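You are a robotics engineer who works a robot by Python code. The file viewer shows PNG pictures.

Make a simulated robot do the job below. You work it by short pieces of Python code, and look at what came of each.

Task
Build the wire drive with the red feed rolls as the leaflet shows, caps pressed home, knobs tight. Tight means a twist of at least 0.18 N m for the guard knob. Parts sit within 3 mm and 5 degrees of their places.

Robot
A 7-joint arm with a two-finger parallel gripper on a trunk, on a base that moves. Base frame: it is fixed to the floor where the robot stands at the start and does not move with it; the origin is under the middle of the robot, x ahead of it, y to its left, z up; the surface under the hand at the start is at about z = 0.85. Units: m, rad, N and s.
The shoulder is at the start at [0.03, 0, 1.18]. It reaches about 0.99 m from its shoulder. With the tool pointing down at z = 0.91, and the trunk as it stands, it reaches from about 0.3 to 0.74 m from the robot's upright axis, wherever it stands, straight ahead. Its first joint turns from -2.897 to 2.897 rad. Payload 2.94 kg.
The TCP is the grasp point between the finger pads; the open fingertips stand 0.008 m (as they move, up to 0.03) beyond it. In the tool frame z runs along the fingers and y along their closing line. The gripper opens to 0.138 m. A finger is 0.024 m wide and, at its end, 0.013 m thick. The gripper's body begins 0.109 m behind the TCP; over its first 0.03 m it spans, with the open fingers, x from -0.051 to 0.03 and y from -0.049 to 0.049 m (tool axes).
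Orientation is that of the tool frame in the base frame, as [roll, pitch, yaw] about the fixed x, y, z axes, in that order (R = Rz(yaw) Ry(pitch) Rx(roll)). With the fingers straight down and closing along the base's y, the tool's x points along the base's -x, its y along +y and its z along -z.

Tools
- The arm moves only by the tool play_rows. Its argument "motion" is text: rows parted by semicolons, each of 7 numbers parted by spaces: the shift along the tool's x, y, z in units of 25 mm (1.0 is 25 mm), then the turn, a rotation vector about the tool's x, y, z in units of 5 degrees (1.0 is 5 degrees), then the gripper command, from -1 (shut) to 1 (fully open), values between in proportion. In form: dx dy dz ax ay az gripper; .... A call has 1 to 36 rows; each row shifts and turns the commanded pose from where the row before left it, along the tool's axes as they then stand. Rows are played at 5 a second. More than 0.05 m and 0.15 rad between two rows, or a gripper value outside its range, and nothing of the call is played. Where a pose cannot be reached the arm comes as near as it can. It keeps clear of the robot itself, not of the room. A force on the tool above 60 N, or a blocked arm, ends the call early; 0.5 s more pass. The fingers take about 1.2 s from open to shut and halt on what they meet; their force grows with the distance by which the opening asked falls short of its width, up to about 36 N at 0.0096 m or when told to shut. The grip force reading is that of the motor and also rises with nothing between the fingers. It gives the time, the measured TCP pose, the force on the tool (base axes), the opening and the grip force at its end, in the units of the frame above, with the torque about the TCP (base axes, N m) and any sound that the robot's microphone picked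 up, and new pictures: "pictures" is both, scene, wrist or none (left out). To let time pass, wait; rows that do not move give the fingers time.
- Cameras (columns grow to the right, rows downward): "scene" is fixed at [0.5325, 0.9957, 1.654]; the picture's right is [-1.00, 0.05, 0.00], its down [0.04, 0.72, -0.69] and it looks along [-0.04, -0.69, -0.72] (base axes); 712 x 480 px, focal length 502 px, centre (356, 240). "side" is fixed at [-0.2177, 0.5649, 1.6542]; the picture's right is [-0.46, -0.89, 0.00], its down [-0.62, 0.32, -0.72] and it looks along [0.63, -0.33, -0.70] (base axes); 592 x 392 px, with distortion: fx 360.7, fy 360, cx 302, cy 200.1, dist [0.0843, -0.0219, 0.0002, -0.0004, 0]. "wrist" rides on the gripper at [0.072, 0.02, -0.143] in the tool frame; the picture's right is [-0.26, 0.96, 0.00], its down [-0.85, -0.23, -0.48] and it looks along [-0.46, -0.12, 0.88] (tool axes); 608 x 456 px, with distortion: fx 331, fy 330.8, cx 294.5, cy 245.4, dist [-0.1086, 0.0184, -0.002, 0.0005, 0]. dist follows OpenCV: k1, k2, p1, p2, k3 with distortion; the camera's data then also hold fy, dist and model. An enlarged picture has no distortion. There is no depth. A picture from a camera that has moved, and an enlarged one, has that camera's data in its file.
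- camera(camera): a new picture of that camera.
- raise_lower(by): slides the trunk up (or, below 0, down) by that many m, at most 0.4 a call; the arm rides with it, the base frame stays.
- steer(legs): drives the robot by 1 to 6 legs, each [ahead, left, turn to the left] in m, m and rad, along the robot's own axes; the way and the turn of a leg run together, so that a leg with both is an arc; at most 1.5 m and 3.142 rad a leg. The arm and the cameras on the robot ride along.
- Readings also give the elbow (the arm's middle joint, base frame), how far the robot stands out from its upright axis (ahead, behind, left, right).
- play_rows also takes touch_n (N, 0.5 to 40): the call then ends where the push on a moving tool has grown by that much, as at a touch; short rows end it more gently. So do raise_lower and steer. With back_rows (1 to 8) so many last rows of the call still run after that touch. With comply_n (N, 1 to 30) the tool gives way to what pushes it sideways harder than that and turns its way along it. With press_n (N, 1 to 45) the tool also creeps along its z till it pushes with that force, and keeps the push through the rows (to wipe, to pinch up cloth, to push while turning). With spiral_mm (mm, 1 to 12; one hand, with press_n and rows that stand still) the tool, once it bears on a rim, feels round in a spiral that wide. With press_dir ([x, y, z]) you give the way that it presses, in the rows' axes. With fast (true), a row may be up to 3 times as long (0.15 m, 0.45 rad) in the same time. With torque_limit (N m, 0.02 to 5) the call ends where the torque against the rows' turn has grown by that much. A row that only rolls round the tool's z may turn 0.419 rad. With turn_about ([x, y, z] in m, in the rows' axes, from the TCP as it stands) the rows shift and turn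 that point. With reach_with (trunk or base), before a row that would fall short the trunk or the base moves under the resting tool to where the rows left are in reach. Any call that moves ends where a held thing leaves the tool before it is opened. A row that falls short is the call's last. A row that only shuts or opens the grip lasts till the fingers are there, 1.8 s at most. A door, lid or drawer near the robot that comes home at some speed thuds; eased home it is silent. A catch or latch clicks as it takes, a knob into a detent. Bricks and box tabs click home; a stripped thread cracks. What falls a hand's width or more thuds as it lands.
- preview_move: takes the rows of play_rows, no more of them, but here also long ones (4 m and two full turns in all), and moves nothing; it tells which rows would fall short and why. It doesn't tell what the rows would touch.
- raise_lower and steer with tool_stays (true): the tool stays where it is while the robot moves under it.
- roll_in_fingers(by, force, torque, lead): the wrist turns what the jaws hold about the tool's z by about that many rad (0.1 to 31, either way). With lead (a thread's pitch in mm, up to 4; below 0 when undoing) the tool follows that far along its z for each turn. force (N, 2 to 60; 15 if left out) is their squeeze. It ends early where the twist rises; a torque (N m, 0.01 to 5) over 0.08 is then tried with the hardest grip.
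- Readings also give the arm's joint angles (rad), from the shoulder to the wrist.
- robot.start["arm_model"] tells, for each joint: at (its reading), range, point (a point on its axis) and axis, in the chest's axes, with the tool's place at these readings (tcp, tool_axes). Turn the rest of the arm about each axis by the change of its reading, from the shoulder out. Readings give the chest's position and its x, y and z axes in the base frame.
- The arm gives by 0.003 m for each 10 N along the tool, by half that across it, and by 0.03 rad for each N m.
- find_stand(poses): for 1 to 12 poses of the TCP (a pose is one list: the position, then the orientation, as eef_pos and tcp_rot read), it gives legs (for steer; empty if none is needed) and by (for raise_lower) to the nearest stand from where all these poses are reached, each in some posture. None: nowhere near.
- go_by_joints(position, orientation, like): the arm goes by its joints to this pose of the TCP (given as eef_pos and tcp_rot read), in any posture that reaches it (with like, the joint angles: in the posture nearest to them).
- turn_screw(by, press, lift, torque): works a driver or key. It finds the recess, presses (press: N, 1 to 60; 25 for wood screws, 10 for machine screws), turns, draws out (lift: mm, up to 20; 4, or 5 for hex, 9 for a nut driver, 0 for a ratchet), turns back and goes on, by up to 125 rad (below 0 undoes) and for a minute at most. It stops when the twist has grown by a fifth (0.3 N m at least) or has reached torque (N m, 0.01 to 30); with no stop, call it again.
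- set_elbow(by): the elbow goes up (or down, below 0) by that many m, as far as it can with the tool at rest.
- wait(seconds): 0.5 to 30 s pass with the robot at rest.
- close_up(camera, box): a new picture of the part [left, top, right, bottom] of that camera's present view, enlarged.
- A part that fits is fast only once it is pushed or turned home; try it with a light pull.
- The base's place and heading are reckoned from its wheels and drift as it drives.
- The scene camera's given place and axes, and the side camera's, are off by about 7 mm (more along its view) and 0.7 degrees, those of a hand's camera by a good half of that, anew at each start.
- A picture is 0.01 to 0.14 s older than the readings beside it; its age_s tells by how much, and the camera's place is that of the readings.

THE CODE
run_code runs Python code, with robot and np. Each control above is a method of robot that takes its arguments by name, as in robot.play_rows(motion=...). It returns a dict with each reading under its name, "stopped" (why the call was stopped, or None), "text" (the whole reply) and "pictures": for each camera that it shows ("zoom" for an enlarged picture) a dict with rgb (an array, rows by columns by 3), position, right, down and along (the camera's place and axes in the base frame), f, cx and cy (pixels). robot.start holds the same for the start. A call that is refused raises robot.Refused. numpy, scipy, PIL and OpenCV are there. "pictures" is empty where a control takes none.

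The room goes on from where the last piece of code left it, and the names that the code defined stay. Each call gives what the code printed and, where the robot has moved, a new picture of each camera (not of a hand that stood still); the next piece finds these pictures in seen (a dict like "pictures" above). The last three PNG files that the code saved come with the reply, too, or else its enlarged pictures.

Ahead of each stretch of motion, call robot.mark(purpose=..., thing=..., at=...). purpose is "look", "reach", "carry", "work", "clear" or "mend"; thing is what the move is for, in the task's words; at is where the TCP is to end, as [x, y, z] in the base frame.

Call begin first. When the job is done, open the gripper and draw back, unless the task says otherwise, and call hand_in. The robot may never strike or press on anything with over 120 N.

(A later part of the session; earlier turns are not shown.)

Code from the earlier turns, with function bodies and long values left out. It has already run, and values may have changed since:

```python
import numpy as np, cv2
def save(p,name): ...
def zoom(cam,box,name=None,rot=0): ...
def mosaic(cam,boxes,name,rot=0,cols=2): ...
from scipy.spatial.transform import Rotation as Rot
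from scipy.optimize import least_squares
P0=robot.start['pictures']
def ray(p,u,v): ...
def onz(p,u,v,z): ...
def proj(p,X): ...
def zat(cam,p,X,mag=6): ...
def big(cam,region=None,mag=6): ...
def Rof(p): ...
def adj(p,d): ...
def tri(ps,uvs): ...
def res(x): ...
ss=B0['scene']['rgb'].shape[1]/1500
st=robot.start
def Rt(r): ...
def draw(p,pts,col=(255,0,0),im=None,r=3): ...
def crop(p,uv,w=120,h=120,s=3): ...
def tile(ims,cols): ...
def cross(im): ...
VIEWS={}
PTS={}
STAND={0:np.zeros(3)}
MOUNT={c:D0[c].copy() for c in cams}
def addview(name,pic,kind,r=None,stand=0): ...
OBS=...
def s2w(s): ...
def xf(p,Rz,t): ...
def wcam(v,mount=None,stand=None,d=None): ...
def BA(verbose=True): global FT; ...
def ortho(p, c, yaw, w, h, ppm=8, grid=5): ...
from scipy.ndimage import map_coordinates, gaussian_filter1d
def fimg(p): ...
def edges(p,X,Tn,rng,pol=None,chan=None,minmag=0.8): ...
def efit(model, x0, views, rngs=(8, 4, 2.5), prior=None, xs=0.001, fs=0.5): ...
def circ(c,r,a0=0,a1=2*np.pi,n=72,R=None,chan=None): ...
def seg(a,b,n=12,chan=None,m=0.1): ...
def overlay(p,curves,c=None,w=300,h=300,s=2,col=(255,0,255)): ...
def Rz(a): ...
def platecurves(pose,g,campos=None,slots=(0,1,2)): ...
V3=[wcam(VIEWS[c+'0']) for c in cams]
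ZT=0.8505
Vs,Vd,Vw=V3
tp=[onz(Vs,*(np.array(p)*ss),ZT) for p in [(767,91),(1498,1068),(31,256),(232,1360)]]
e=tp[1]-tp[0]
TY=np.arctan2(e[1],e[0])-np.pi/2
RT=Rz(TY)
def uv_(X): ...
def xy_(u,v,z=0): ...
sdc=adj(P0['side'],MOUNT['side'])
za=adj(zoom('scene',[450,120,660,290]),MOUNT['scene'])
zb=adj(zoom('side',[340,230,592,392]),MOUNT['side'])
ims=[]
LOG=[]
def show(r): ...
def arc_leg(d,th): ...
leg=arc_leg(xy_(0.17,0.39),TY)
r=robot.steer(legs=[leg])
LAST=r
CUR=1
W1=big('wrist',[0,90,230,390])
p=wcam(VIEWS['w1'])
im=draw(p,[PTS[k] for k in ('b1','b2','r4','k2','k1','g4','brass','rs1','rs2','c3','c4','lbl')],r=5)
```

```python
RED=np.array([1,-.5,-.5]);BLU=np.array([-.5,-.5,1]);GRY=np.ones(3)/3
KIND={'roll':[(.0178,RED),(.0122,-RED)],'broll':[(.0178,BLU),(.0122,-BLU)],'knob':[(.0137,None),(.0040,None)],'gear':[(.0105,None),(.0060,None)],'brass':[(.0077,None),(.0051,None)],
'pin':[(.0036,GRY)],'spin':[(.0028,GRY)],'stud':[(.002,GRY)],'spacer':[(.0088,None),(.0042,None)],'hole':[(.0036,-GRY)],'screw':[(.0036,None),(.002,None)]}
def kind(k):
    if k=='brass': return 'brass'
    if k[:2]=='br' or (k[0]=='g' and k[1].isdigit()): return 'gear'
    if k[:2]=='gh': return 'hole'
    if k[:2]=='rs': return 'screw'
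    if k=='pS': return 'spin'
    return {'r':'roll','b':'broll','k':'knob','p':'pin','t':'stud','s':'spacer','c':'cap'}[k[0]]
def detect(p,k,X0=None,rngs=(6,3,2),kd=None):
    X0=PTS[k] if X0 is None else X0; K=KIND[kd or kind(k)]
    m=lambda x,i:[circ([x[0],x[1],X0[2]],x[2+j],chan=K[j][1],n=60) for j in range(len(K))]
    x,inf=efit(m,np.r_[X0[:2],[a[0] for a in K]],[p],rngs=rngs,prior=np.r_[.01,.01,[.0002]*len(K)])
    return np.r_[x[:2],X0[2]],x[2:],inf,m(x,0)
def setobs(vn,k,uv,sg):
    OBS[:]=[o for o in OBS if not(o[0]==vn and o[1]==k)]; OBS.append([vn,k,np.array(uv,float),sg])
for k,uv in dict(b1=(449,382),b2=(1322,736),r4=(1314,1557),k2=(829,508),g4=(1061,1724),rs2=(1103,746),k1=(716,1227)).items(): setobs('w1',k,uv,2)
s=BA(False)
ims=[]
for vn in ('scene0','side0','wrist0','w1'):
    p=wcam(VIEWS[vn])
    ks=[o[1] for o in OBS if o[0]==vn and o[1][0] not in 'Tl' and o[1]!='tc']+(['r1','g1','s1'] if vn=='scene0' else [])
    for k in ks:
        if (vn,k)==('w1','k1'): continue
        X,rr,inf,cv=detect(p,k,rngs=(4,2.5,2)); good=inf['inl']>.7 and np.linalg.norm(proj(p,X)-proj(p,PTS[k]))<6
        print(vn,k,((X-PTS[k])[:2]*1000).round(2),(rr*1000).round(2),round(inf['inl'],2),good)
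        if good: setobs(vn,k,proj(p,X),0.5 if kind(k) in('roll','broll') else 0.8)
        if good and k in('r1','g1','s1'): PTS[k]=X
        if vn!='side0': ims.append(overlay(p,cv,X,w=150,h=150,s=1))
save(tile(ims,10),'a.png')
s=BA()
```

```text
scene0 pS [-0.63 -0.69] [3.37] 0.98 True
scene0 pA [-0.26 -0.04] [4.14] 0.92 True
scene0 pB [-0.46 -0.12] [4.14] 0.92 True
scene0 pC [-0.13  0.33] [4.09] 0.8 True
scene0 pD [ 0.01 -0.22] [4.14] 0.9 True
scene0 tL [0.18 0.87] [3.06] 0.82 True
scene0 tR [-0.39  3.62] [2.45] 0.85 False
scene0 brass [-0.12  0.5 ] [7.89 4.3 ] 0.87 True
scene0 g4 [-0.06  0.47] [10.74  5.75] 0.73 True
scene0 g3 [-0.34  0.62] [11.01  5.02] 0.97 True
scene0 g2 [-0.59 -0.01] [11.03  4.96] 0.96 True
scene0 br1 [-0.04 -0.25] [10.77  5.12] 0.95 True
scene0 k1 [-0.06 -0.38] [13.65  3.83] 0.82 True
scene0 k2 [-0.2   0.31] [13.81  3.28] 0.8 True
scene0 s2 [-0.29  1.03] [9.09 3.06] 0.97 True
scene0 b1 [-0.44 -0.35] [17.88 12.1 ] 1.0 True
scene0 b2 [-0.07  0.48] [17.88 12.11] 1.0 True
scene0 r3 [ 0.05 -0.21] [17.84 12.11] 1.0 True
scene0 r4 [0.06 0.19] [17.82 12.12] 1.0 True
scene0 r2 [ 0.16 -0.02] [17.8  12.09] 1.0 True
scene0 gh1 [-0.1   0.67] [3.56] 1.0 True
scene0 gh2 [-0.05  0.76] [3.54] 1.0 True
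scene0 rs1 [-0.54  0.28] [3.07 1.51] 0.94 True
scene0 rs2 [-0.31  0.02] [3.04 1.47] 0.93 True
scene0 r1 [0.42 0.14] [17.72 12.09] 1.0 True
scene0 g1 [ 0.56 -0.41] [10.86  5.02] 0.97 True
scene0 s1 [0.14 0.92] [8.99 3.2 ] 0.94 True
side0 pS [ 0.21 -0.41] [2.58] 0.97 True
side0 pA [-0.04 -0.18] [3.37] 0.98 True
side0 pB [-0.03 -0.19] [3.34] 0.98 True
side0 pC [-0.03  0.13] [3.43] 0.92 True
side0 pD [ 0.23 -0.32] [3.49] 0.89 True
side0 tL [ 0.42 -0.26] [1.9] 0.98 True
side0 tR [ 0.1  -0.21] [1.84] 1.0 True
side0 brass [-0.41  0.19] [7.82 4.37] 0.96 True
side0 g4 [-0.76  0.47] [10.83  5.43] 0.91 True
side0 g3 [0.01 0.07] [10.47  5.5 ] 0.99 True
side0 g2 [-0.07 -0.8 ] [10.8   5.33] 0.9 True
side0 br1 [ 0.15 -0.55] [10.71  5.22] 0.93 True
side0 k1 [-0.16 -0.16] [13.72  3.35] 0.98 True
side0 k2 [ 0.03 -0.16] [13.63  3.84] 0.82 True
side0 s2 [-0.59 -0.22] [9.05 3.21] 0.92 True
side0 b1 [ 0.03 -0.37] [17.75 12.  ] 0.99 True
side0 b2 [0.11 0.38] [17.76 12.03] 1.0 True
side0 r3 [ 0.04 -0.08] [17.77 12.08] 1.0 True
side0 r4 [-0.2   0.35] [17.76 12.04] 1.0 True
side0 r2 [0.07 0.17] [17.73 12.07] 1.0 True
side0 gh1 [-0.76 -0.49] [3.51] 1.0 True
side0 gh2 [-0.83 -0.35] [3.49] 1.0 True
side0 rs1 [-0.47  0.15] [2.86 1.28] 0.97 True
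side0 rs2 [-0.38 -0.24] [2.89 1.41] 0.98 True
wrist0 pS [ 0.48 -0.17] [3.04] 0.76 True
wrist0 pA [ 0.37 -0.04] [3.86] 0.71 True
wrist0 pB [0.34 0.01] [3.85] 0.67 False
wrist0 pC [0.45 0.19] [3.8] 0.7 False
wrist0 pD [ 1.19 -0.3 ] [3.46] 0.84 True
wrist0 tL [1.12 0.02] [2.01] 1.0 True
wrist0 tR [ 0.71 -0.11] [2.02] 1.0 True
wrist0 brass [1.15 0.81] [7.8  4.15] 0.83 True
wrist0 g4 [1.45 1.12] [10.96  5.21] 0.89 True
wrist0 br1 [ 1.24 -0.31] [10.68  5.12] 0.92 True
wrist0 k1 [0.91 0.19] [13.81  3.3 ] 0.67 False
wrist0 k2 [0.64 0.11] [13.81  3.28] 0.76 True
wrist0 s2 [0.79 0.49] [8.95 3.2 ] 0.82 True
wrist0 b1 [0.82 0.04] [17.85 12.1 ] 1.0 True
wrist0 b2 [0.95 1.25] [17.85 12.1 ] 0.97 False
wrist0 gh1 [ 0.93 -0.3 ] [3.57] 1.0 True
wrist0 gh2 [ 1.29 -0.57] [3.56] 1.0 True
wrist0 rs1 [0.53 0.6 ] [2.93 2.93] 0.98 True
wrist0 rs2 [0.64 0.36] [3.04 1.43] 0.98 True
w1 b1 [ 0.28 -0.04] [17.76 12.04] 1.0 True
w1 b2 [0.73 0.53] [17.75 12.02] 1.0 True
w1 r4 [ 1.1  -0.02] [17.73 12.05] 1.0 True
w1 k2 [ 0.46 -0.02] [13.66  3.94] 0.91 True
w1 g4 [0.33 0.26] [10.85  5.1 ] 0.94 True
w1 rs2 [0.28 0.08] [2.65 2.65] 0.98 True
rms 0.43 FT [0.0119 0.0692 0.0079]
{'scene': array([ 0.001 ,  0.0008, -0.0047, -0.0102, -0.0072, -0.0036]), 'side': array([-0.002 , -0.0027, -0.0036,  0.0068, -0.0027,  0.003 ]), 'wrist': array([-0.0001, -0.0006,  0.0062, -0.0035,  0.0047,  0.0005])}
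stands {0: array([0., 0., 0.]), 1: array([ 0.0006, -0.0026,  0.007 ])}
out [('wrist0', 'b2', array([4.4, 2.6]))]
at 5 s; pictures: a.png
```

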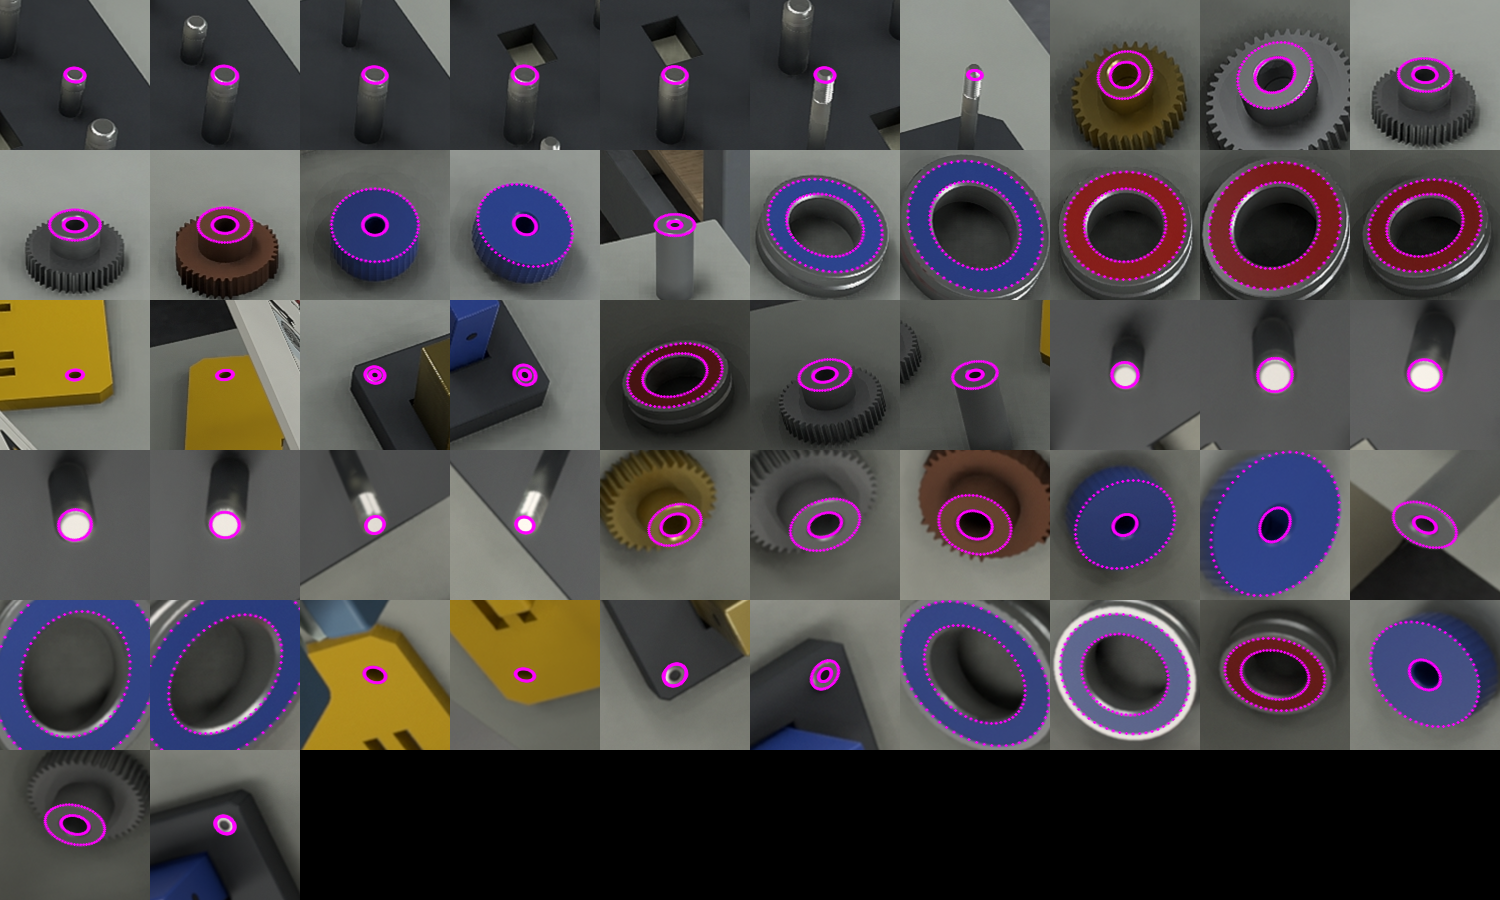

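```python
OBS[:]=[o for o in OBS if not(o[0]=='scene0' and o[1] in('tL','tR'))]
for vn in ('wrist0','w1'):
    p=wcam(VIEWS[vn])
    for k in [o[1] for o in OBS if o[0]==vn and o[1][0] not in 'Tl' and o[1]!='tc']:
        if (vn,k)==('w1','k1'): continue
        X,rr,inf,cv=detect(p,k,rngs=(4,2.5,2))
        if inf['inl']>.6 and np.linalg.norm(proj(p,X)-proj(p,PTS[k]))<7: setobs(vn,k,proj(p,X),0.5 if kind(k) in('roll','broll') else 0.9)
s=BA()
from scipy.spatial.transform import Slerp
def Rdown(yaw,lean=0): return Rz(yaw)@np.diag([-1.,1,-1])@Rot.from_euler('y',-lean).as_matrix()   # lean>0: tip points away from the camera side
def w2o(P,R=None):
    A,t=s2w(STAND[CUR]); return (A.T@(np.array(P)-t), None if R is None else A.T@R)
def o2w(P,R=None):
    A,t=s2w(STAND[CUR]); return (A@np.array(P)+t, None if R is None else A@R)
def pose_w(r=None):
    r=r or LAST; return o2w(r['eef_pos'],Rt(r))
GRIP=1.0
def gcmd(gap): return float(np.clip(gap/0.138*2-1,-1,1))
def plan(wps,start=None,v=0.2,acc=0.5,w=0.6,blend=0.05,g0=None):
    # wps: list of (pos,R,grip) in world; returns dense poses at 5 Hz
    P0_,R0_=start if start is not None else pose_w(); pts=[np.array(P0_)]+[np.array(a[0],float) for a in wps]
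    Rs=[R0_];gs=[GRIP if g0 is None else g0]
    for a in wps: Rs.append(Rs[-1] if a[1] is None else a[1]); gs.append(gs[-1] if a[2] is None else a[2])
    n=len(pts);S=[0.];Q=[pts[0]]
    for i in range(1,n):
        a,b=pts[i-1],pts[i];L=np.linalg.norm(b-a)+1e-9
        b0=min(blend,L/2,np.linalg.norm(a-pts[i-2])/2) if i>1 else 0
        b1=min(blend,L/2,np.linalg.norm(pts[i+1]-b)/2) if i<n-1 else 0
        for s_ in np.linspace(b0/L,1-b1/L,40)[1:]: Q.append(a+(b-a)*s_);S.append(i-1+s_)
        if i<n-1:
            c=pts[i+1];L2=np.linalg.norm(c-b)+1e-9;p0=b-(b-a)/L*b1;p2=b+(c-b)/L2*b1
            for s_ in np.linspace(0,1,20)[1:]:
                Q.append((1-s_)**2*p0+2*s_*(1-s_)*b+s_**2*p2);S.append((1-s_)*(i-b1/L)+s_*(i+b1/L2))
    Q=np.array(Q);S=np.clip(np.array(S),0,n-1);sl=Slerp(np.arange(n),Rot.from_matrix(np.array(Rs)));RR=sl(S)
    dl=np.maximum(np.linalg.norm(np.diff(Q,axis=0),axis=1),(RR[:-1].inv()*RR[1:]).magnitude()*v/w)+1e-9
    l=np.r_[0,np.cumsum(dl)];L=l[-1];vm=min(v,np.sqrt(L*acc));ta=vm/acc;Tt=L/vm+ta;N=max(1,int(np.ceil(Tt/0.2)))
    out=[]
    for t in np.arange(1,N+1)*Tt/N:
        d=0.5*acc*t*t if t<ta else (L-0.5*acc*(Tt-t)**2 if t>Tt-ta else 0.5*acc*ta*ta+vm*(t-ta))
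        s_=float(np.interp(d,l,S)); out.append((np.array([np.interp(d,l,Q[:,j]) for j in range(3)]),sl(s_).as_matrix(),float(np.interp(s_,np.arange(n),gs))))
    return out
def torows(poses,start=None):
    P,R=start if start is not None else pose_w();rows=[]
    for Q,Rn,g in poses:
        rows.append(np.r_[R.T@(Q-P)/0.025,np.degrees(Rot.from_matrix(R.T@Rn).as_rotvec())/5,g]);P,R=Q,Rn
    return rows
def fmt(rows): return '; '.join(' '.join('%.4f'%a for a in r_) for r_ in rows)
def play(rows,**kw):
    global LAST,GRIP
    r=robot.play_rows(motion=fmt(rows),**kw); LAST=r; GRIP=float(rows[-1][6]); LOG.append({k:v for k,v in r.items() if k!='pictures'}); return r
def mark(purpose,thing,P): robot.mark(purpose=purpose,thing=thing,at=[round(float(a),4) for a in w2o(P)[0]])
def go(wps,verbose=True,extra=(),pk={},**kw):
    poses=plan(wps,**pk)+list(extra); rows=torows(poses); assert len(rows)<=36,len(rows)
    r=play(rows,**kw); P,R=pose_w()
    if verbose:
        show(r); print(' rows',len(rows),'err mm',((P-poses[-1][0])*1000).round(2),'rot err mrad',(Rot.from_matrix(R@poses[-1][1].T).as_rotvec()*1000).round(1),'uv',uv_(P).round(4),'elbow',uv_(o2w(r['elbow'])[0]).round(3),'J',r['joint angles'])
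    return r
def pre(wps,pk={}):
    rows=torows(plan(wps,**pk)); print(len(rows),robot.preview_move(motion=fmt(rows))['text'])
H=np.r_[PTS['brass'][:2],0.955]
wp=[(np.r_[xy_(0.76,0.335)[:2],1.03],Rdown(TY),gcmd(.036)),(H,None,None)]
pre(wp)
mark('reach','brass gear',np.r_[H[:2],.89])
r=go(wp); print(r['text'])
```

```text
rms 0.35 FT [0.0119 0.0692 0.0079]
{'scene': array([ 0.0011,  0.0011, -0.0047, -0.0099, -0.0074, -0.0033]), 'side': array([-0.0023, -0.0031, -0.0039,  0.0066, -0.0023,  0.0029]), 'wrist': array([ 0.    , -0.0006,  0.0063, -0.0034,  0.0041,  0.0005])}
stands {0: array([0., 0., 0.]), 1: array([ 0.0008, -0.0024,  0.0069])}
out []
17 every row is in reach
t 9.0 pos [0.6405 0.537  0.9561] rot [ 3.141e+00 -1.000e-03 -2.809e+00] F [-1.0, -0.1, -0.6] Tq [0.01, 0.01, 0.01] gap 0.0361 gf 0.0 stop None
 rows 17 err mm [1.63 1.48 1.1 ] rot err mrad [0.2 1.1 4.8] uv [0.7801 0.2979 0.9561] elbow [0.473 0.316 1.401] J [0.265, 0.813, 0.188, 1.388, -0.169, 0.956, -0.047]
time: 9.0
eef_pos: [0.6405, 0.537, 0.9561]
tcp_rot: [3.141, -0.001, -2.809]
force: [-1.0, -0.1, -0.6]
wrist_torque: [0.01, 0.01, 0.01]
finger_gap: 0.0361
grasp_force: 0.0
joint angles: [0.265, 0.813, 0.188, 1.388, -0.169, 0.956, -0.047]
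elbow: [0.3439, 0.4549, 1.4008]
joints allow a turn about the tool's z of: [3.665, -3.491]
trunk travel left (down, up): [-0.4, 0.053]
robot x, y, heading: [0.0329, 0.4263, 0.322]
stands out: [0.662, 0.283, 0.283, 0.283]
chest position: [0.0321, 0.4241, 1.1799]
chest axes: [[0.9486, 0.3166, 0.0001], [-0.3166, 0.9486, -0.0001], [-0.0001, 0.0, 1.0]]
at 9 s; pictures: scene, wrist, side
```

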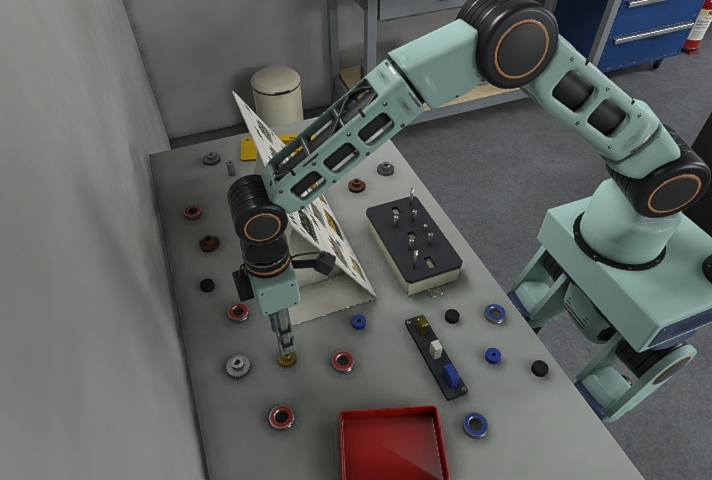

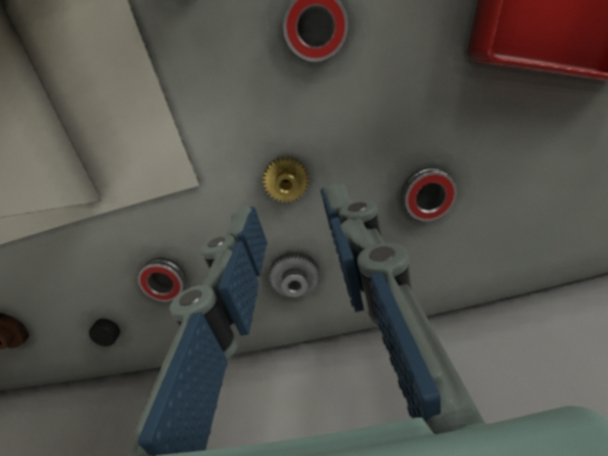

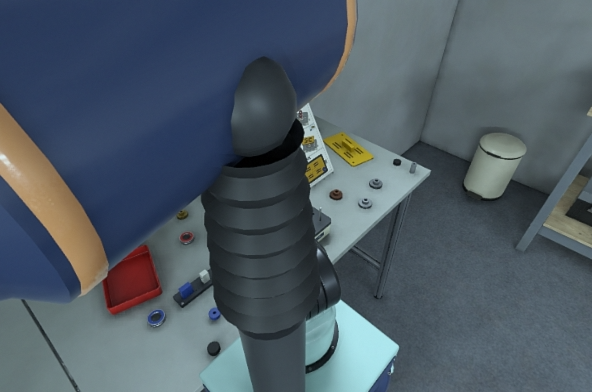

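```python
def wview(name,region):
    Wp=big('wrist',region); fimg(Wp); addview(name,Wp,'wrist',LAST,CUR); return wcam(VIEWS[name])
def sview(name,X,cam='scene'):
    z=zat(cam,adj(P0[cam],MOUNT[cam]),X); z=dict(z); fimg(z); addview(name,z,cam,LAST,CUR); return wcam(VIEWS[name])
def autoobs(vn,ks,rngs=(10,4,2),lim=25,sg=None):
    p=wcam(VIEWS[vn]);ims=[]
    for k in ks:
        X,rr,inf,cv=detect(p,k,rngs=rngs); good=inf['inl']>.6 and np.linalg.norm(proj(p,X)-proj(p,PTS[k]))<lim
        print(vn,k,((X-PTS[k])[:2]*1000).round(2),(rr*1000).round(2),round(inf['inl'],2),good)
        if good: setobs(vn,k,proj(p,X),sg or (0.6 if kind(k) in('roll','broll') else 1.2))
        ims.append(overlay(p,cv,X,w=360,h=360,s=1))
    return ims
p=wview('w2',[120,0,470,330])
ims=autoobs('w2',['r3','r4','r2','brass','g4'])
s=BA()
P,R=pose_w(); ps=sview('s2',P+[0,0,-.03])
def tips(P,R,gap,z): return [P+R@np.array([x,y,z]) for x in(-.012,.012) for y in(-gap/2,gap/2)]
save(tile(ims,5),'a.png')
save(cv2.resize(draw(ps,tips(P,R,.0361,.028)),None,fx=2,fy=2,interpolation=cv2.INTER_CUBIC),'b.png')
p=wcam(VIEWS['w2']); im=draw(p,tips(P,R,.0361,.028),r=5); uv=proj(p,P+R@[0,0,.028]); save(crop(dict(rgb=im),uv,900,600,1),'c.png')
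```

```text
w2 r3 [ 2.36 -3.82] [17.63 11.86] 0.96 False
w2 r4 [ 1.79 -4.44] [17.67 11.96] 0.99 False
w2 r2 [ 1.4  -3.38] [17.67 12.02] 1.0 True
w2 brass [ 0.07 -1.17] [7.22 4.96] 0.38 False
w2 g4 [-0.78 -0.25] [9.42 6.56] 0.51 False
rms 0.37 FT [0.012  0.0697 0.008 ]
{'scene': array([-0.0017,  0.0025, -0.0109, -0.0099, -0.0065, -0.0019]), 'side': array([-0.0032, -0.0023, -0.0095,  0.0067, -0.001 ,  0.0041]), 'wrist': array([ 0.0002, -0.0007,  0.0052, -0.0035,  0.0031,  0.0023])}
stands {0: array([0., 0., 0.]), 1: array([0.0016, 0.0021, 0.008 ])}
out []
at 9 s; pictures: a.png, b.png, c.png
```

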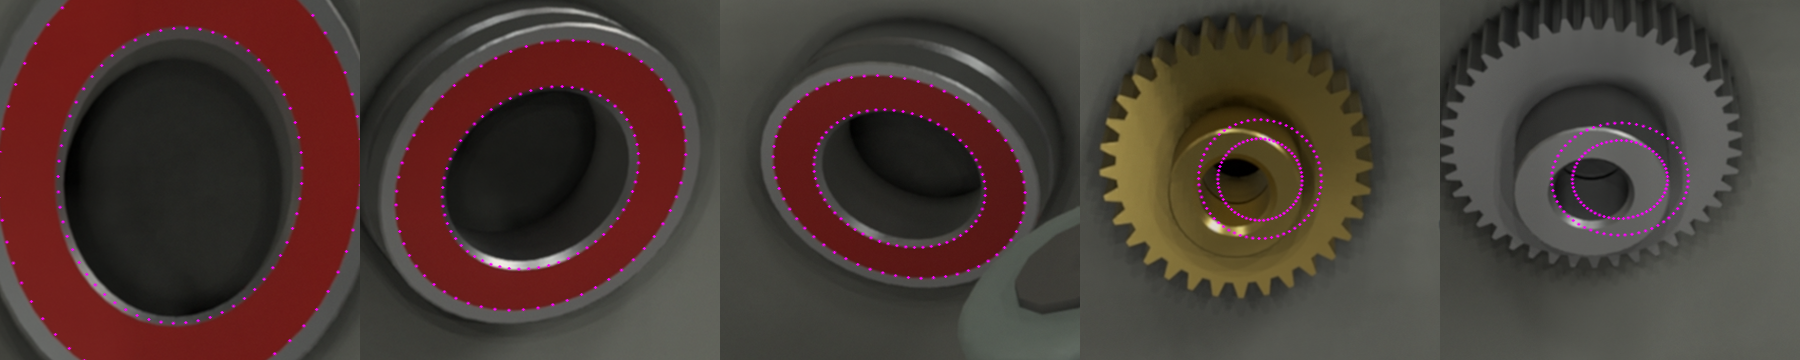

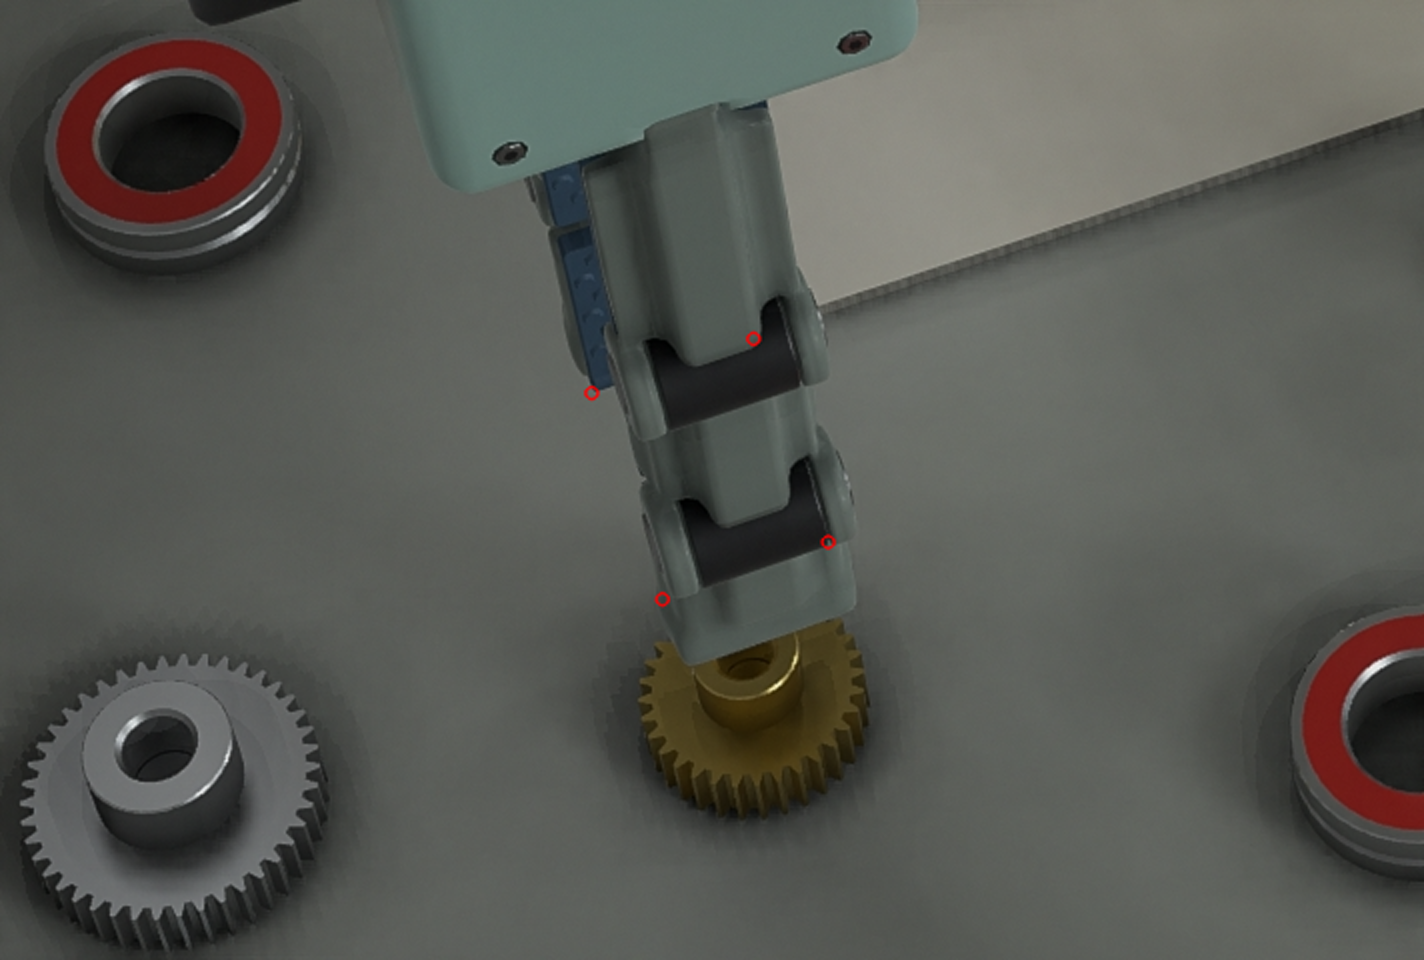

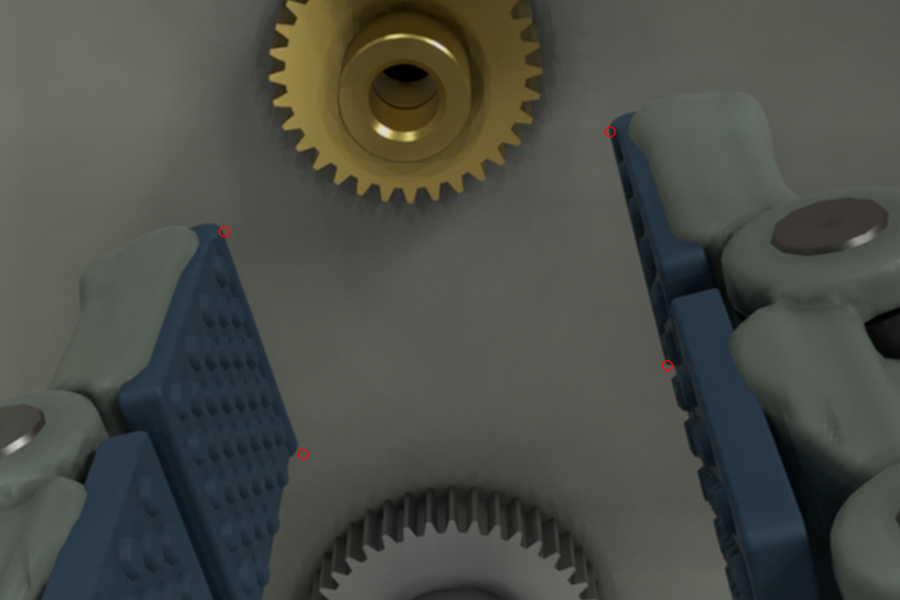

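```python
def gradimg(p):
    if '_g' not in p:
        f=cv2.GaussianBlur(fimg(p),(0,0),1.0); p['_g']=(cv2.Sobel(f,cv2.CV_32F,1,0,ksize=3)/8,cv2.Sobel(f,cv2.CV_32F,0,1,ksize=3)/8)
    return p['_g']
def coarse(p,curves,rad=40,step=2):
    # best image shift of a set of curves
    U=[];N=[];C=[]
    for X,T_,ch in curves:
        uv=np.atleast_2d(proj(p,X));t=np.atleast_2d(proj(p,X+T_*1e-4))-uv;t/=np.linalg.norm(t,axis=1)[:,None];U.append(uv);N.append(np.stack([t[:,1],-t[:,0]],1));C.append(ch)
    allu=np.concatenate(U);H,W=p['rgb'].shape[:2]
    x0=int(max(0,allu[:,0].min()-rad-5));y0=int(max(0,allu[:,1].min()-rad-5));x1=int(min(W,allu[:,0].max()+rad+5));y1=int(min(H,allu[:,1].max()+rad+5))
    f=cv2.GaussianBlur(p['rgb'][y0:y1,x0:x1].astype(np.float32),(0,0),1.5);gx=cv2.Sobel(f,cv2.CV_32F,1,0)/8;gy=cv2.Sobel(f,cv2.CV_32F,0,1)/8
    d=np.arange(-rad,rad+1,step);DX,DY_=np.meshgrid(d,d);D=np.stack([DX.ravel(),DY_.ravel()],1);sc=np.zeros(len(D))
    for uv,n,ch in zip(U,N,C):
        S=(uv[None]+D[:,None]-[x0+.5,y0+.5]).astype(np.float32)
        g=cv2.remap(gx,S[...,0],S[...,1],cv2.INTER_LINEAR)*n[None,:,0,None]+cv2.remap(gy,S[...,0],S[...,1],cv2.INTER_LINEAR)*n[None,:,1,None]
        m=np.linalg.norm(g,axis=2) if ch is None else np.maximum(g@np.array(ch,float),0)
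        sc+=np.sqrt(m).sum(1)
    return D[sc.argmax()]
KIND['gear']=[(.0109,None),(.0059,None)];KIND['brass']=[(.0079,None),(.0049,None)]
def find(p,k,X0=None,rad=40,kd=None):
    X0=PTS[k] if X0 is None else X0; K=KIND[kd or kind(k)]
    d=coarse(p,[circ(X0,a[0],chan=a[1]) for a in K],rad); X1=onz(p,*(proj(p,X0)+d),X0[2])
    return detect(p,k,X1,rngs=(4,2.5,2),kd=kd)
def autoobs(vn,ks,rad=40,sg=None,w=360):
    p=wcam(VIEWS[vn]);ims=[]
    for k in ks:
        X,rr,inf,cv=find(p,k,rad=rad); good=inf['inl']>.6
        print(vn,k,((X-PTS[k])[:2]*1000).round(2),(rr*1000).round(2),round(inf['inl'],2),good)
        if good: setobs(vn,k,proj(p,X),sg or (0.6 if kind(k) in('roll','broll') else 1.2))
        ims.append(overlay(p,cv,X,w=w,h=w,s=1))
    return ims
ims=autoobs('w2',['r3','r4','r2','brass','g4'],rad=30)
save(tile(ims,5),'a.png')
s=BA()
for n in VIEWS: 
    if VIEWS[n]['kind']=='wrist': print(n,(VIEWS[n]['d']*1000).round(2))
for k in ('brass','g4','r3','r4','pA','gh1','tc','g3'): print(k,PTS[k].round(4))
P,R=pose_w(); ps=wcam(VIEWS['s2'])
im=draw(ps,tips(P,R,.0361,.029),r=1); a=crop(dict(rgb=im),proj(ps,P+R@[0,0,.028]),200,200,4)
p=wcam(VIEWS['w2']); im=draw(p,tips(P,R,.0361,.029),r=3); uv=proj(p,P+R@[0,0,.028]); save(tile([a,crop(dict(rgb=im),uv,600,400,2)],2),'b.png')
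```

```text
w2 r3 [-0.69  0.16] [17.99 12.22] 1.0 True
w2 r4 [-0.52  0.54] [18.01 12.24] 0.98 True
w2 r2 [ 0.   -0.01] [17.97 12.22] 1.0 True
w2 brass [0.16 0.23] [7.92 4.81] 0.6 False
w2 g4 [0.33 0.25] [10.78  6.09] 0.85 True
rms 0.38 FT [0.0119 0.0696 0.0079]
{'scene': array([-0.0016,  0.0021, -0.0095, -0.0098, -0.0063, -0.0016]), 'side': array([-0.0035, -0.0023, -0.0082,  0.0069, -0.0007,  0.0044]), 'wrist': array([ 0.0002, -0.0008,  0.0056, -0.0036,  0.0027,  0.0026])}
stands {0: array([0., 0., 0.]), 1: array([0.0018, 0.0016, 0.0077])}
out []
wrist0 [ 0.    0.08 -0.14 -0.16  0.51 -0.3 ]
w1 [-0.14  0.    0.05 -0.36 -0.72  0.03]
w2 [ 0.14 -0.09  0.11  0.38  0.3   0.38]
brass [0.6403 0.5367 0.8685]
g4 [0.7257 0.549  0.8702]
r3 [0.54   0.5484 0.8611]
r4 [0.6437 0.647  0.8611]
pA [0.3559 0.3152 0.9338]
gh1 [ 0.6103 -0.0736  0.8553]
tc [ 0.4516 -0.2931  0.8478]
g3 [0.4169 0.0104 0.8702]
at 9 s; pictures: a.png
```

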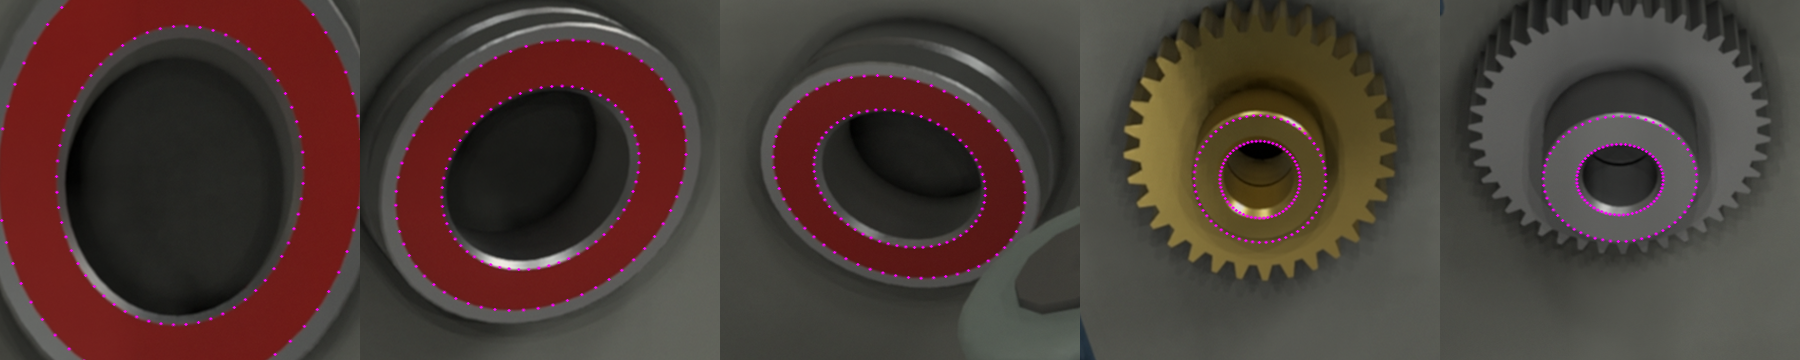

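View /workdir/runs/start0/b.png

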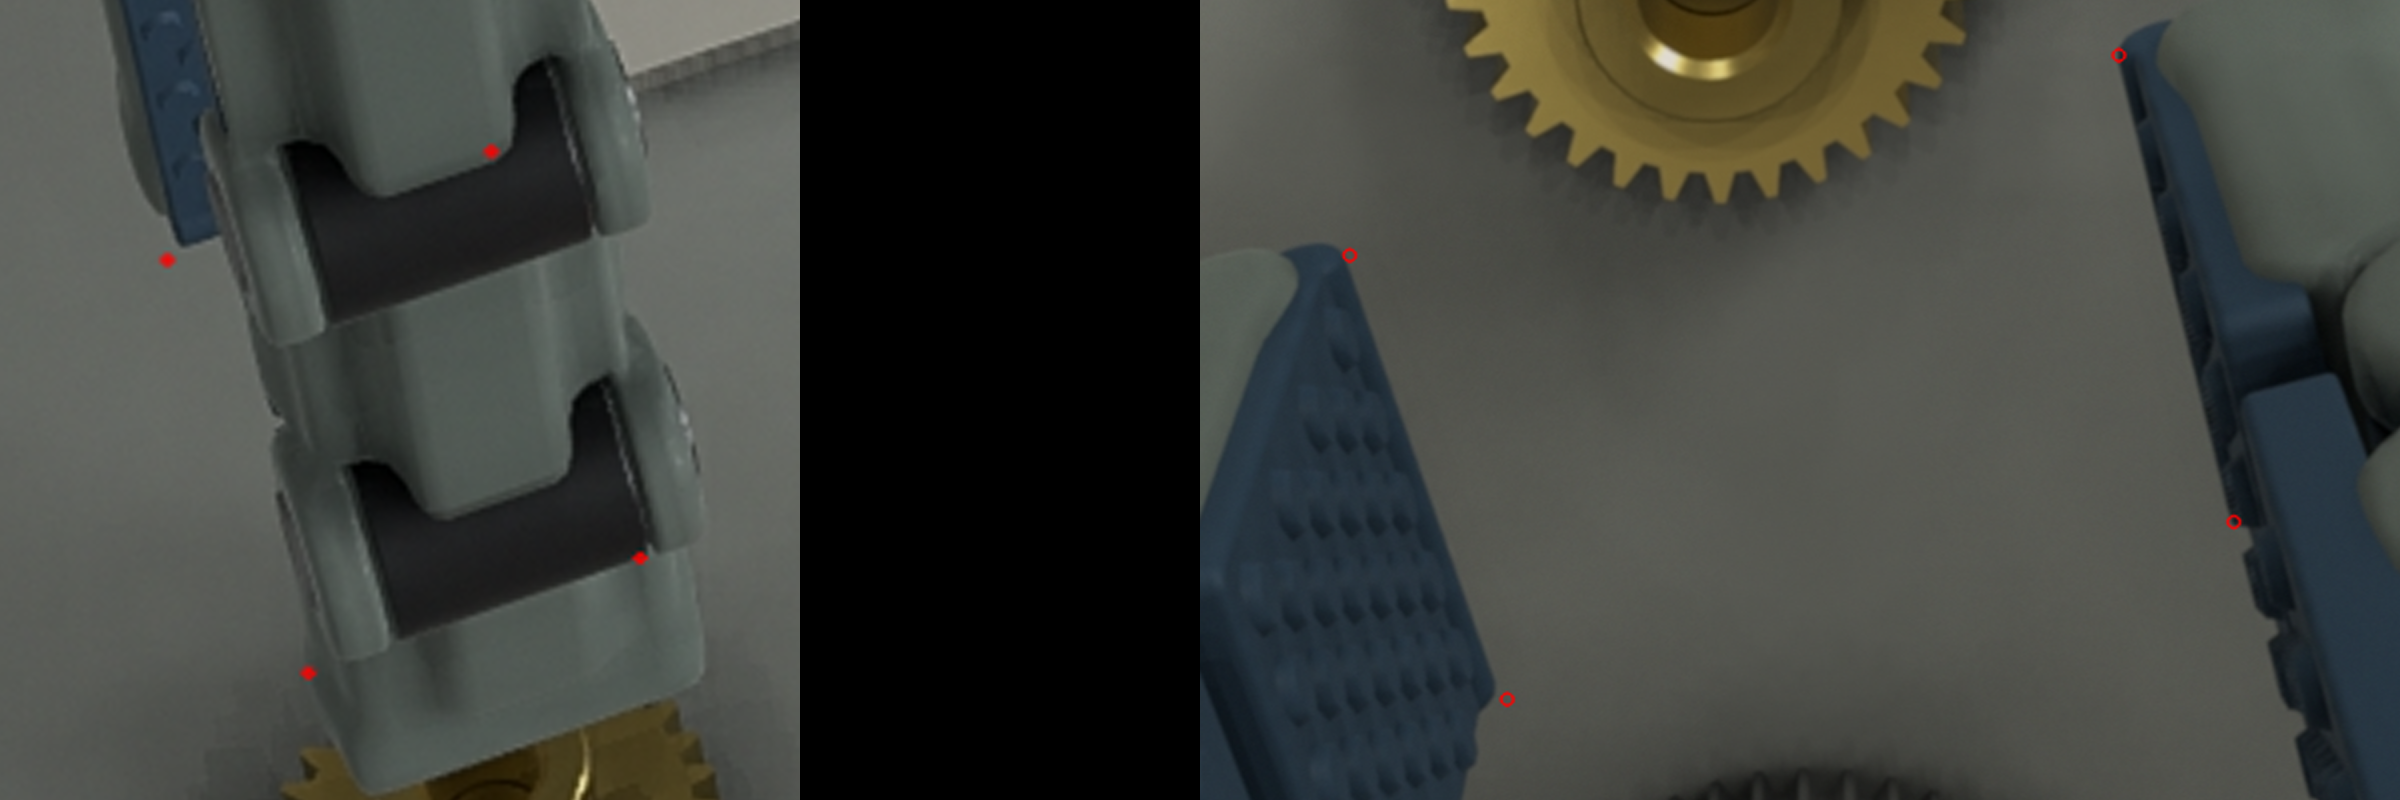

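```python
ZT=0.849
def toothphase(p,c,N,r,a0=0,a1=2*np.pi,R=np.eye(3),wt=None):
    a=np.linspace(a0,a1,1440,endpoint=False);v=0
    for dr in(-.0003,0,.0003):
        X=np.array(c)+(r+dr)*np.stack([np.cos(a),np.sin(a),0*a],1)@R.T;uv=(proj(p,X)-.5).astype(np.float32)
        v=v+cv2.remap(fimg(p),uv[None,:,0],uv[None,:,1],cv2.INTER_LINEAR)[0].mean(1)
    v=v-gaussian_filter1d(v,1440/N*2*np.pi/(a1-a0)/2,mode='nearest'); zc=(v*np.exp(1j*N*a)).mean()
    return np.angle(zc)/N,abs(zc)
def gearcurves(c,ph,N,g,R=np.eye(3),a0=0,a1=2*np.pi,chan=GRY):
    rt,rr,ht,hr=g;X=[];T_=[]
    k=np.arange(N);th=ph+k*2*np.pi/N; mid=(a0+a1)/2
    th=th[np.abs((k*2*np.pi/N-mid+np.pi)%(2*np.pi)-np.pi)<=(a1-a0)/2+1e-9]
    er=np.stack([np.cos(th),np.sin(th),0*th],1);et=np.stack([-np.sin(th),np.cos(th),0*th],1)
    A=er*rr-et*hr;B=er*rt-et*ht;C=er*rt+et*ht;D=er*rr+et*hr
    for a,b,ss_ in((A,B,(.4,.7)),(B,C,(.5,)),(C,D,(.3,.6))):
        for s_ in ss_: X.append(a+(b-a)*s_);T_.append((b-a)/np.linalg.norm(b-a,axis=1)[:,None])
    return [(np.array(c)+np.concatenate(X)@R.T,np.concatenate(T_)@R.T,chan)]
p=wcam(VIEWS['w2']);ims=[];GG={}
for k,r0 in(('brass',.016),('g4',.021)):
    c=np.r_[PTS[k][:2],ZT+.010]
    sp=[(N,round(toothphase(p,c,N,r0)[1],1)) for N in range(28,46)];print(sp);N=max(sp,key=lambda a:a[1])[0];ph=toothphase(p,c,N,r0)[0]
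    m=lambda x,i:gearcurves(x[:3],x[3],N,(x[4],r0-.00125,x[5],x[6]))+[circ([x[0],x[1],PTS[k][2]],x[7]),circ([x[0],x[1],PTS[k][2]],x[8])]
    x,inf=efit(m,np.r_[c,ph,r0+.001,.0003,.001,KIND[kind(k)][0][0],KIND[kind(k)][1][0]],[p],rngs=(3,2,2))
    print(k,N,x[:3].round(5),PTS[k].round(5),x[3],(x[4:]*1000).round(2),inf['med'],inf['inl']); ims.append(overlay(p,m(x,0),c,w=330,h=330,s=2)); GG[N]=(x[4],r0-.00125,x[5],x[6])
save(tile(ims,2),'a.png')
```

```text
[(28, np.float64(1.4)), (29, np.float64(2.3)), (30, np.float64(5.7)), (31, np.float64(6.3)), (32, np.float64(32.7)), (33, np.float64(16.7)), (34, np.float64(7.2)), (35, np.float64(3.0)), (36, np.float64(2.4)), (37, np.float64(0.9)), (38, np.float64(0.6)), (39, np.float64(0.6)), (40, np.float64(0.3)), (41, np.float64(0.3)), (42, np.float64(0.6)), (43, np.float64(0.2)), (44, np.float64(0.2)), (45, np.float64(0.3))]
brass 32 [0.64029 0.53655 0.85923] [0.6403  0.53672 0.86847] 0.09856170406010263 [16.9   0.35  1.    7.89  4.97] 0.20402109547405267 0.8006756756756757
[(28, np.float64(0.3)), (29, np.float64(0.2)), (30, np.float64(0.2)), (31, np.float64(0.5)), (32, np.float64(0.3)), (33, np.float64(0.1)), (34, np.float64(0.6)), (35, np.float64(0.2)), (36, np.float64(0.4)), (37, np.float64(0.7)), (38, np.float64(0.5)), (39, np.float64(1.6)), (40, np.float64(2.9)), (41, np.float64(6.3)), (42, np.float64(37.4)), (43, np.float64(4.7)), (44, np.float64(3.7)), (45, np.float64(1.1))]
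g4 42 [0.7259  0.549   0.85869] [0.72566 0.54903 0.87025] -0.05333624329075795 [21.93  0.36  1.04 10.7   6.06] 0.11354344884457507 0.9463276836158192
at 9 s; pictures: a.png
```

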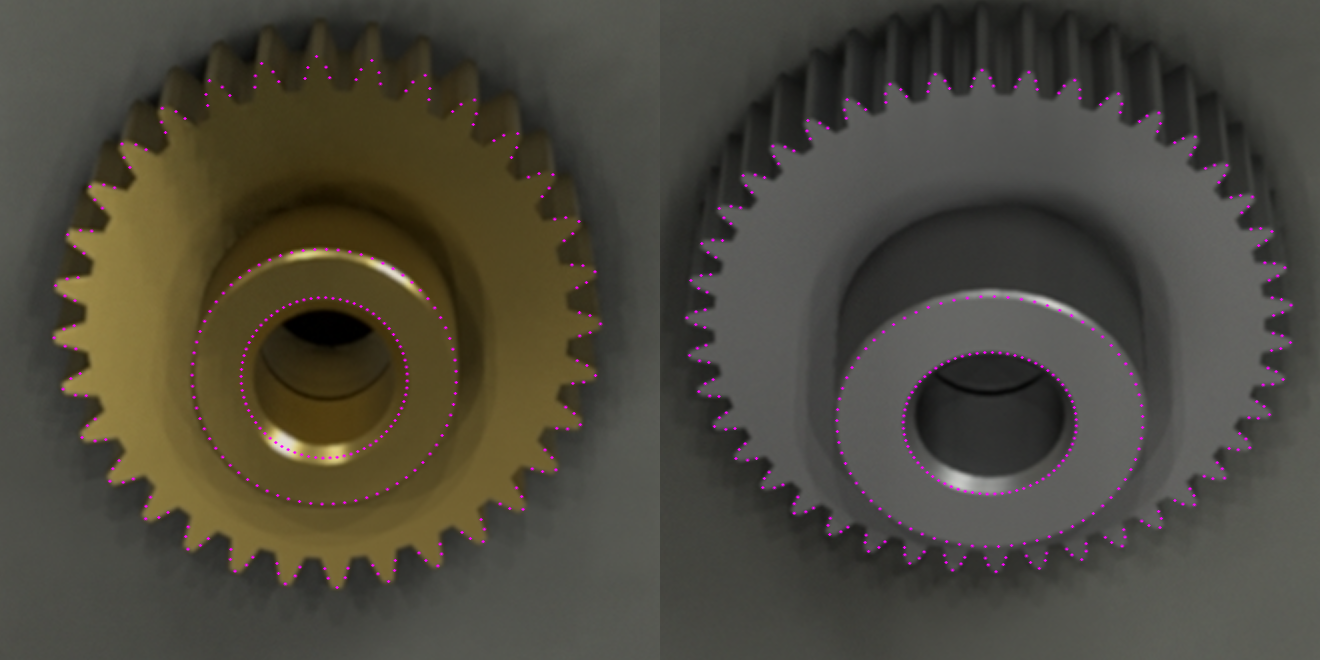

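```python
def hold(P,R,g,n=1): return [(np.array(P),R,g)]*n
def shiftrows(n,g): return [np.r_[np.zeros(6),g]]*n
G=np.array([0.6403,0.5366,0.8905]);RG=Rdown(TY)
mark('reach','brass gear',G)
r=go([(G,RG,gcmd(.028))],pk=dict(v=.12,acc=.3),extra=hold(G,RG,gcmd(.028))+hold(G,RG,gcmd(.009)))
print(r['text'])
```

```text
t 11.3 pos [0.6414 0.5302 0.8923] rot [-3.14   0.    -2.817] F [0.9, -0.5, -0.5] Tq [-0.01, -0.03, 0.0] gap 0.0156 gf 23.8 stop None
 rows 7 err mm [ 0.34 -1.45  1.8 ] rot err mrad [-1.5 -0.5 -2.3] uv [0.7809 0.2951 0.8923] elbow [0.499 0.313 1.374] J [0.283, 0.922, 0.199, 1.398, -0.215, 0.843, -0.019]
time: 11.3
eef_pos: [0.6414, 0.5302, 0.8923]
tcp_rot: [-3.14, 0.0, -2.817]
force: [0.9, -0.5, -0.5]
mean force: [-0.03, 0.16, -0.08]
wrist_torque: [-0.01, -0.03, 0.0]
finger_gap: 0.0156
grasp_force: 23.8
joint angles: [0.283, 0.922, 0.199, 1.398, -0.215, 0.843, -0.019]
elbow: [0.3682, 0.457, 1.3744]
joints allow a turn about the tool's z of: [3.665, -3.491]
trunk travel left (down, up): [-0.4, 0.053]
robot x, y, heading: [0.0329, 0.4263, 0.322]
stands out: [0.661, 0.283, 0.283, 0.283]
chest position: [0.0322, 0.424, 1.1802]
chest axes: [[0.9486, 0.3166, 0.0], [-0.3166, 0.9486, 0.0], [0.0, 0.0, 1.0]]
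at 11 s; pictures: scene, wrist, side
```

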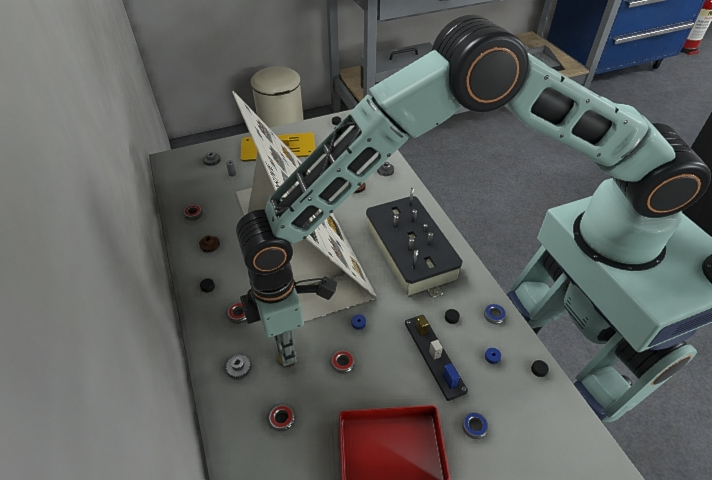

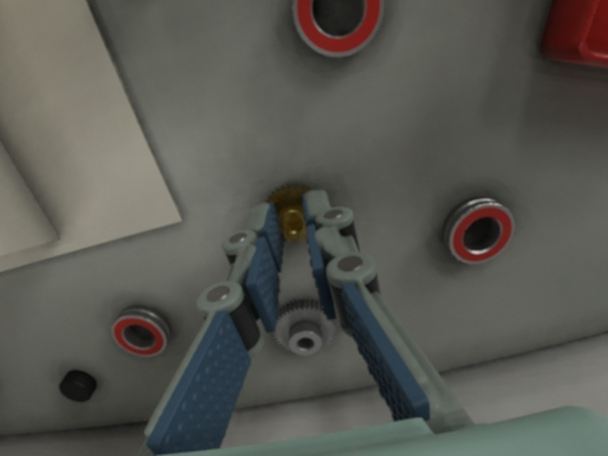

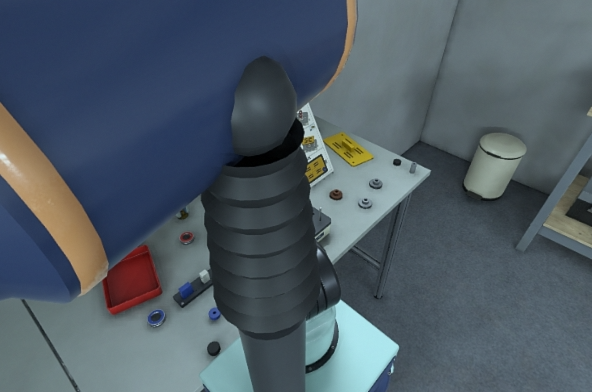

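```python
p=wview('w3',[100,0,530,370])
ims=autoobs('w3',['r4','r2','g4'],rad=30)
X,rr,inf,cv=find(p,'r3',rad=30); print((X-PTS['r3'])*1000,rr,inf['inl'])
setobs('w3','r3',proj(p,X),1.0)
def pnp(vn,ks=None,pr=(.002,.004)):
    v=VIEWS[vn];ol=[o for o in OBS if o[0]==vn and o[1] in PTS]
    def res(d):
        p=wcam(v,d=d); return np.r_[np.concatenate([(proj(p,PTS[o[1]])-o[2])/o[3] for o in ol]),d[:3]/pr[0],d[3:]/pr[1]]
    s=least_squares(res,np.zeros(6),x_scale=1e-3); return s.x,s.fun
def camtool(v):
    p=adj(v['pic'],MOUNT['wrist']); return v['R'].T@Rof(p),v['R'].T@(p['position']-v['T'])
def toolfromcam(vn,p=None):
    v=VIEWS[vn];Rc,tc=camtool(v);p=p or wcam(v);R=Rof(p)@Rc.T;return p['position']-R@tc,R
for vn in('w2','w3'):
    d,f=pnp(vn);v=VIEWS[vn];P,R=toolfromcam(vn,wcam(v,d=d));Pr,Rr=o2w(v['T'],v['R']);print(vn,(d*1000).round(2),f.round(1),'tool true-read',((P-Pr)*1000).round(2),(Rot.from_matrix(R@Rr.T).as_rotvec()*1000).round(1), camtool(v)[1])
p=wcam(VIEWS['w3']);save(crop(p,proj(p,PTS['brass']),500,500,2),'a.png')
for l in LOG: print(l['eef_pos'],l['tcp_rot'],l['joint angles'])
```

```text
w3 r4 [-0.91  0.28] [17.93 12.17] 0.98 True
w3 r2 [-0.58 -0.13] [17.96 12.2 ] 1.0 True
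w3 g4 [-0.42  0.22] [10.71  6.07] 0.86 True
[-1.07683937  0.26372403  0.        ] [0.0179765  0.01220436] 1.0
w2 [0.2  0.08 0.14 1.05 0.08 0.29] [-0.1  0.   0.1  0.3 -0.1  0.2  0.3 -1.   0.1  0.   0.1  0.3  0.   0.1] tool true-read [-0.02  0.21 -0.16] [ 0.1  1.1 -0.2] [ 0.07204672  0.01955983 -0.13776009]
w3 [-0.48  0.87  0.77  0.71  1.23  0.2 ] [ 0.4  0.2 -0.3  0.2 -0.  -1.4 -0.2  0.3 -0.2  0.4  0.4  0.2  0.3  0. ] tool true-read [ 1.06 -0.22 -0.31] [1.1 0.8 0.4] [ 0.07250694  0.02080868 -0.13617576]
[0.6405, 0.537, 0.9561] [3.141, -0.001, -2.809] [0.265, 0.813, 0.188, 1.388, -0.169, 0.956, -0.047]
[0.6414, 0.5302, 0.8923] [-3.14, 0.0, -2.817] [0.283, 0.922, 0.199, 1.398, -0.215, 0.843, -0.019]
at 11 s; pictures: a.png
```

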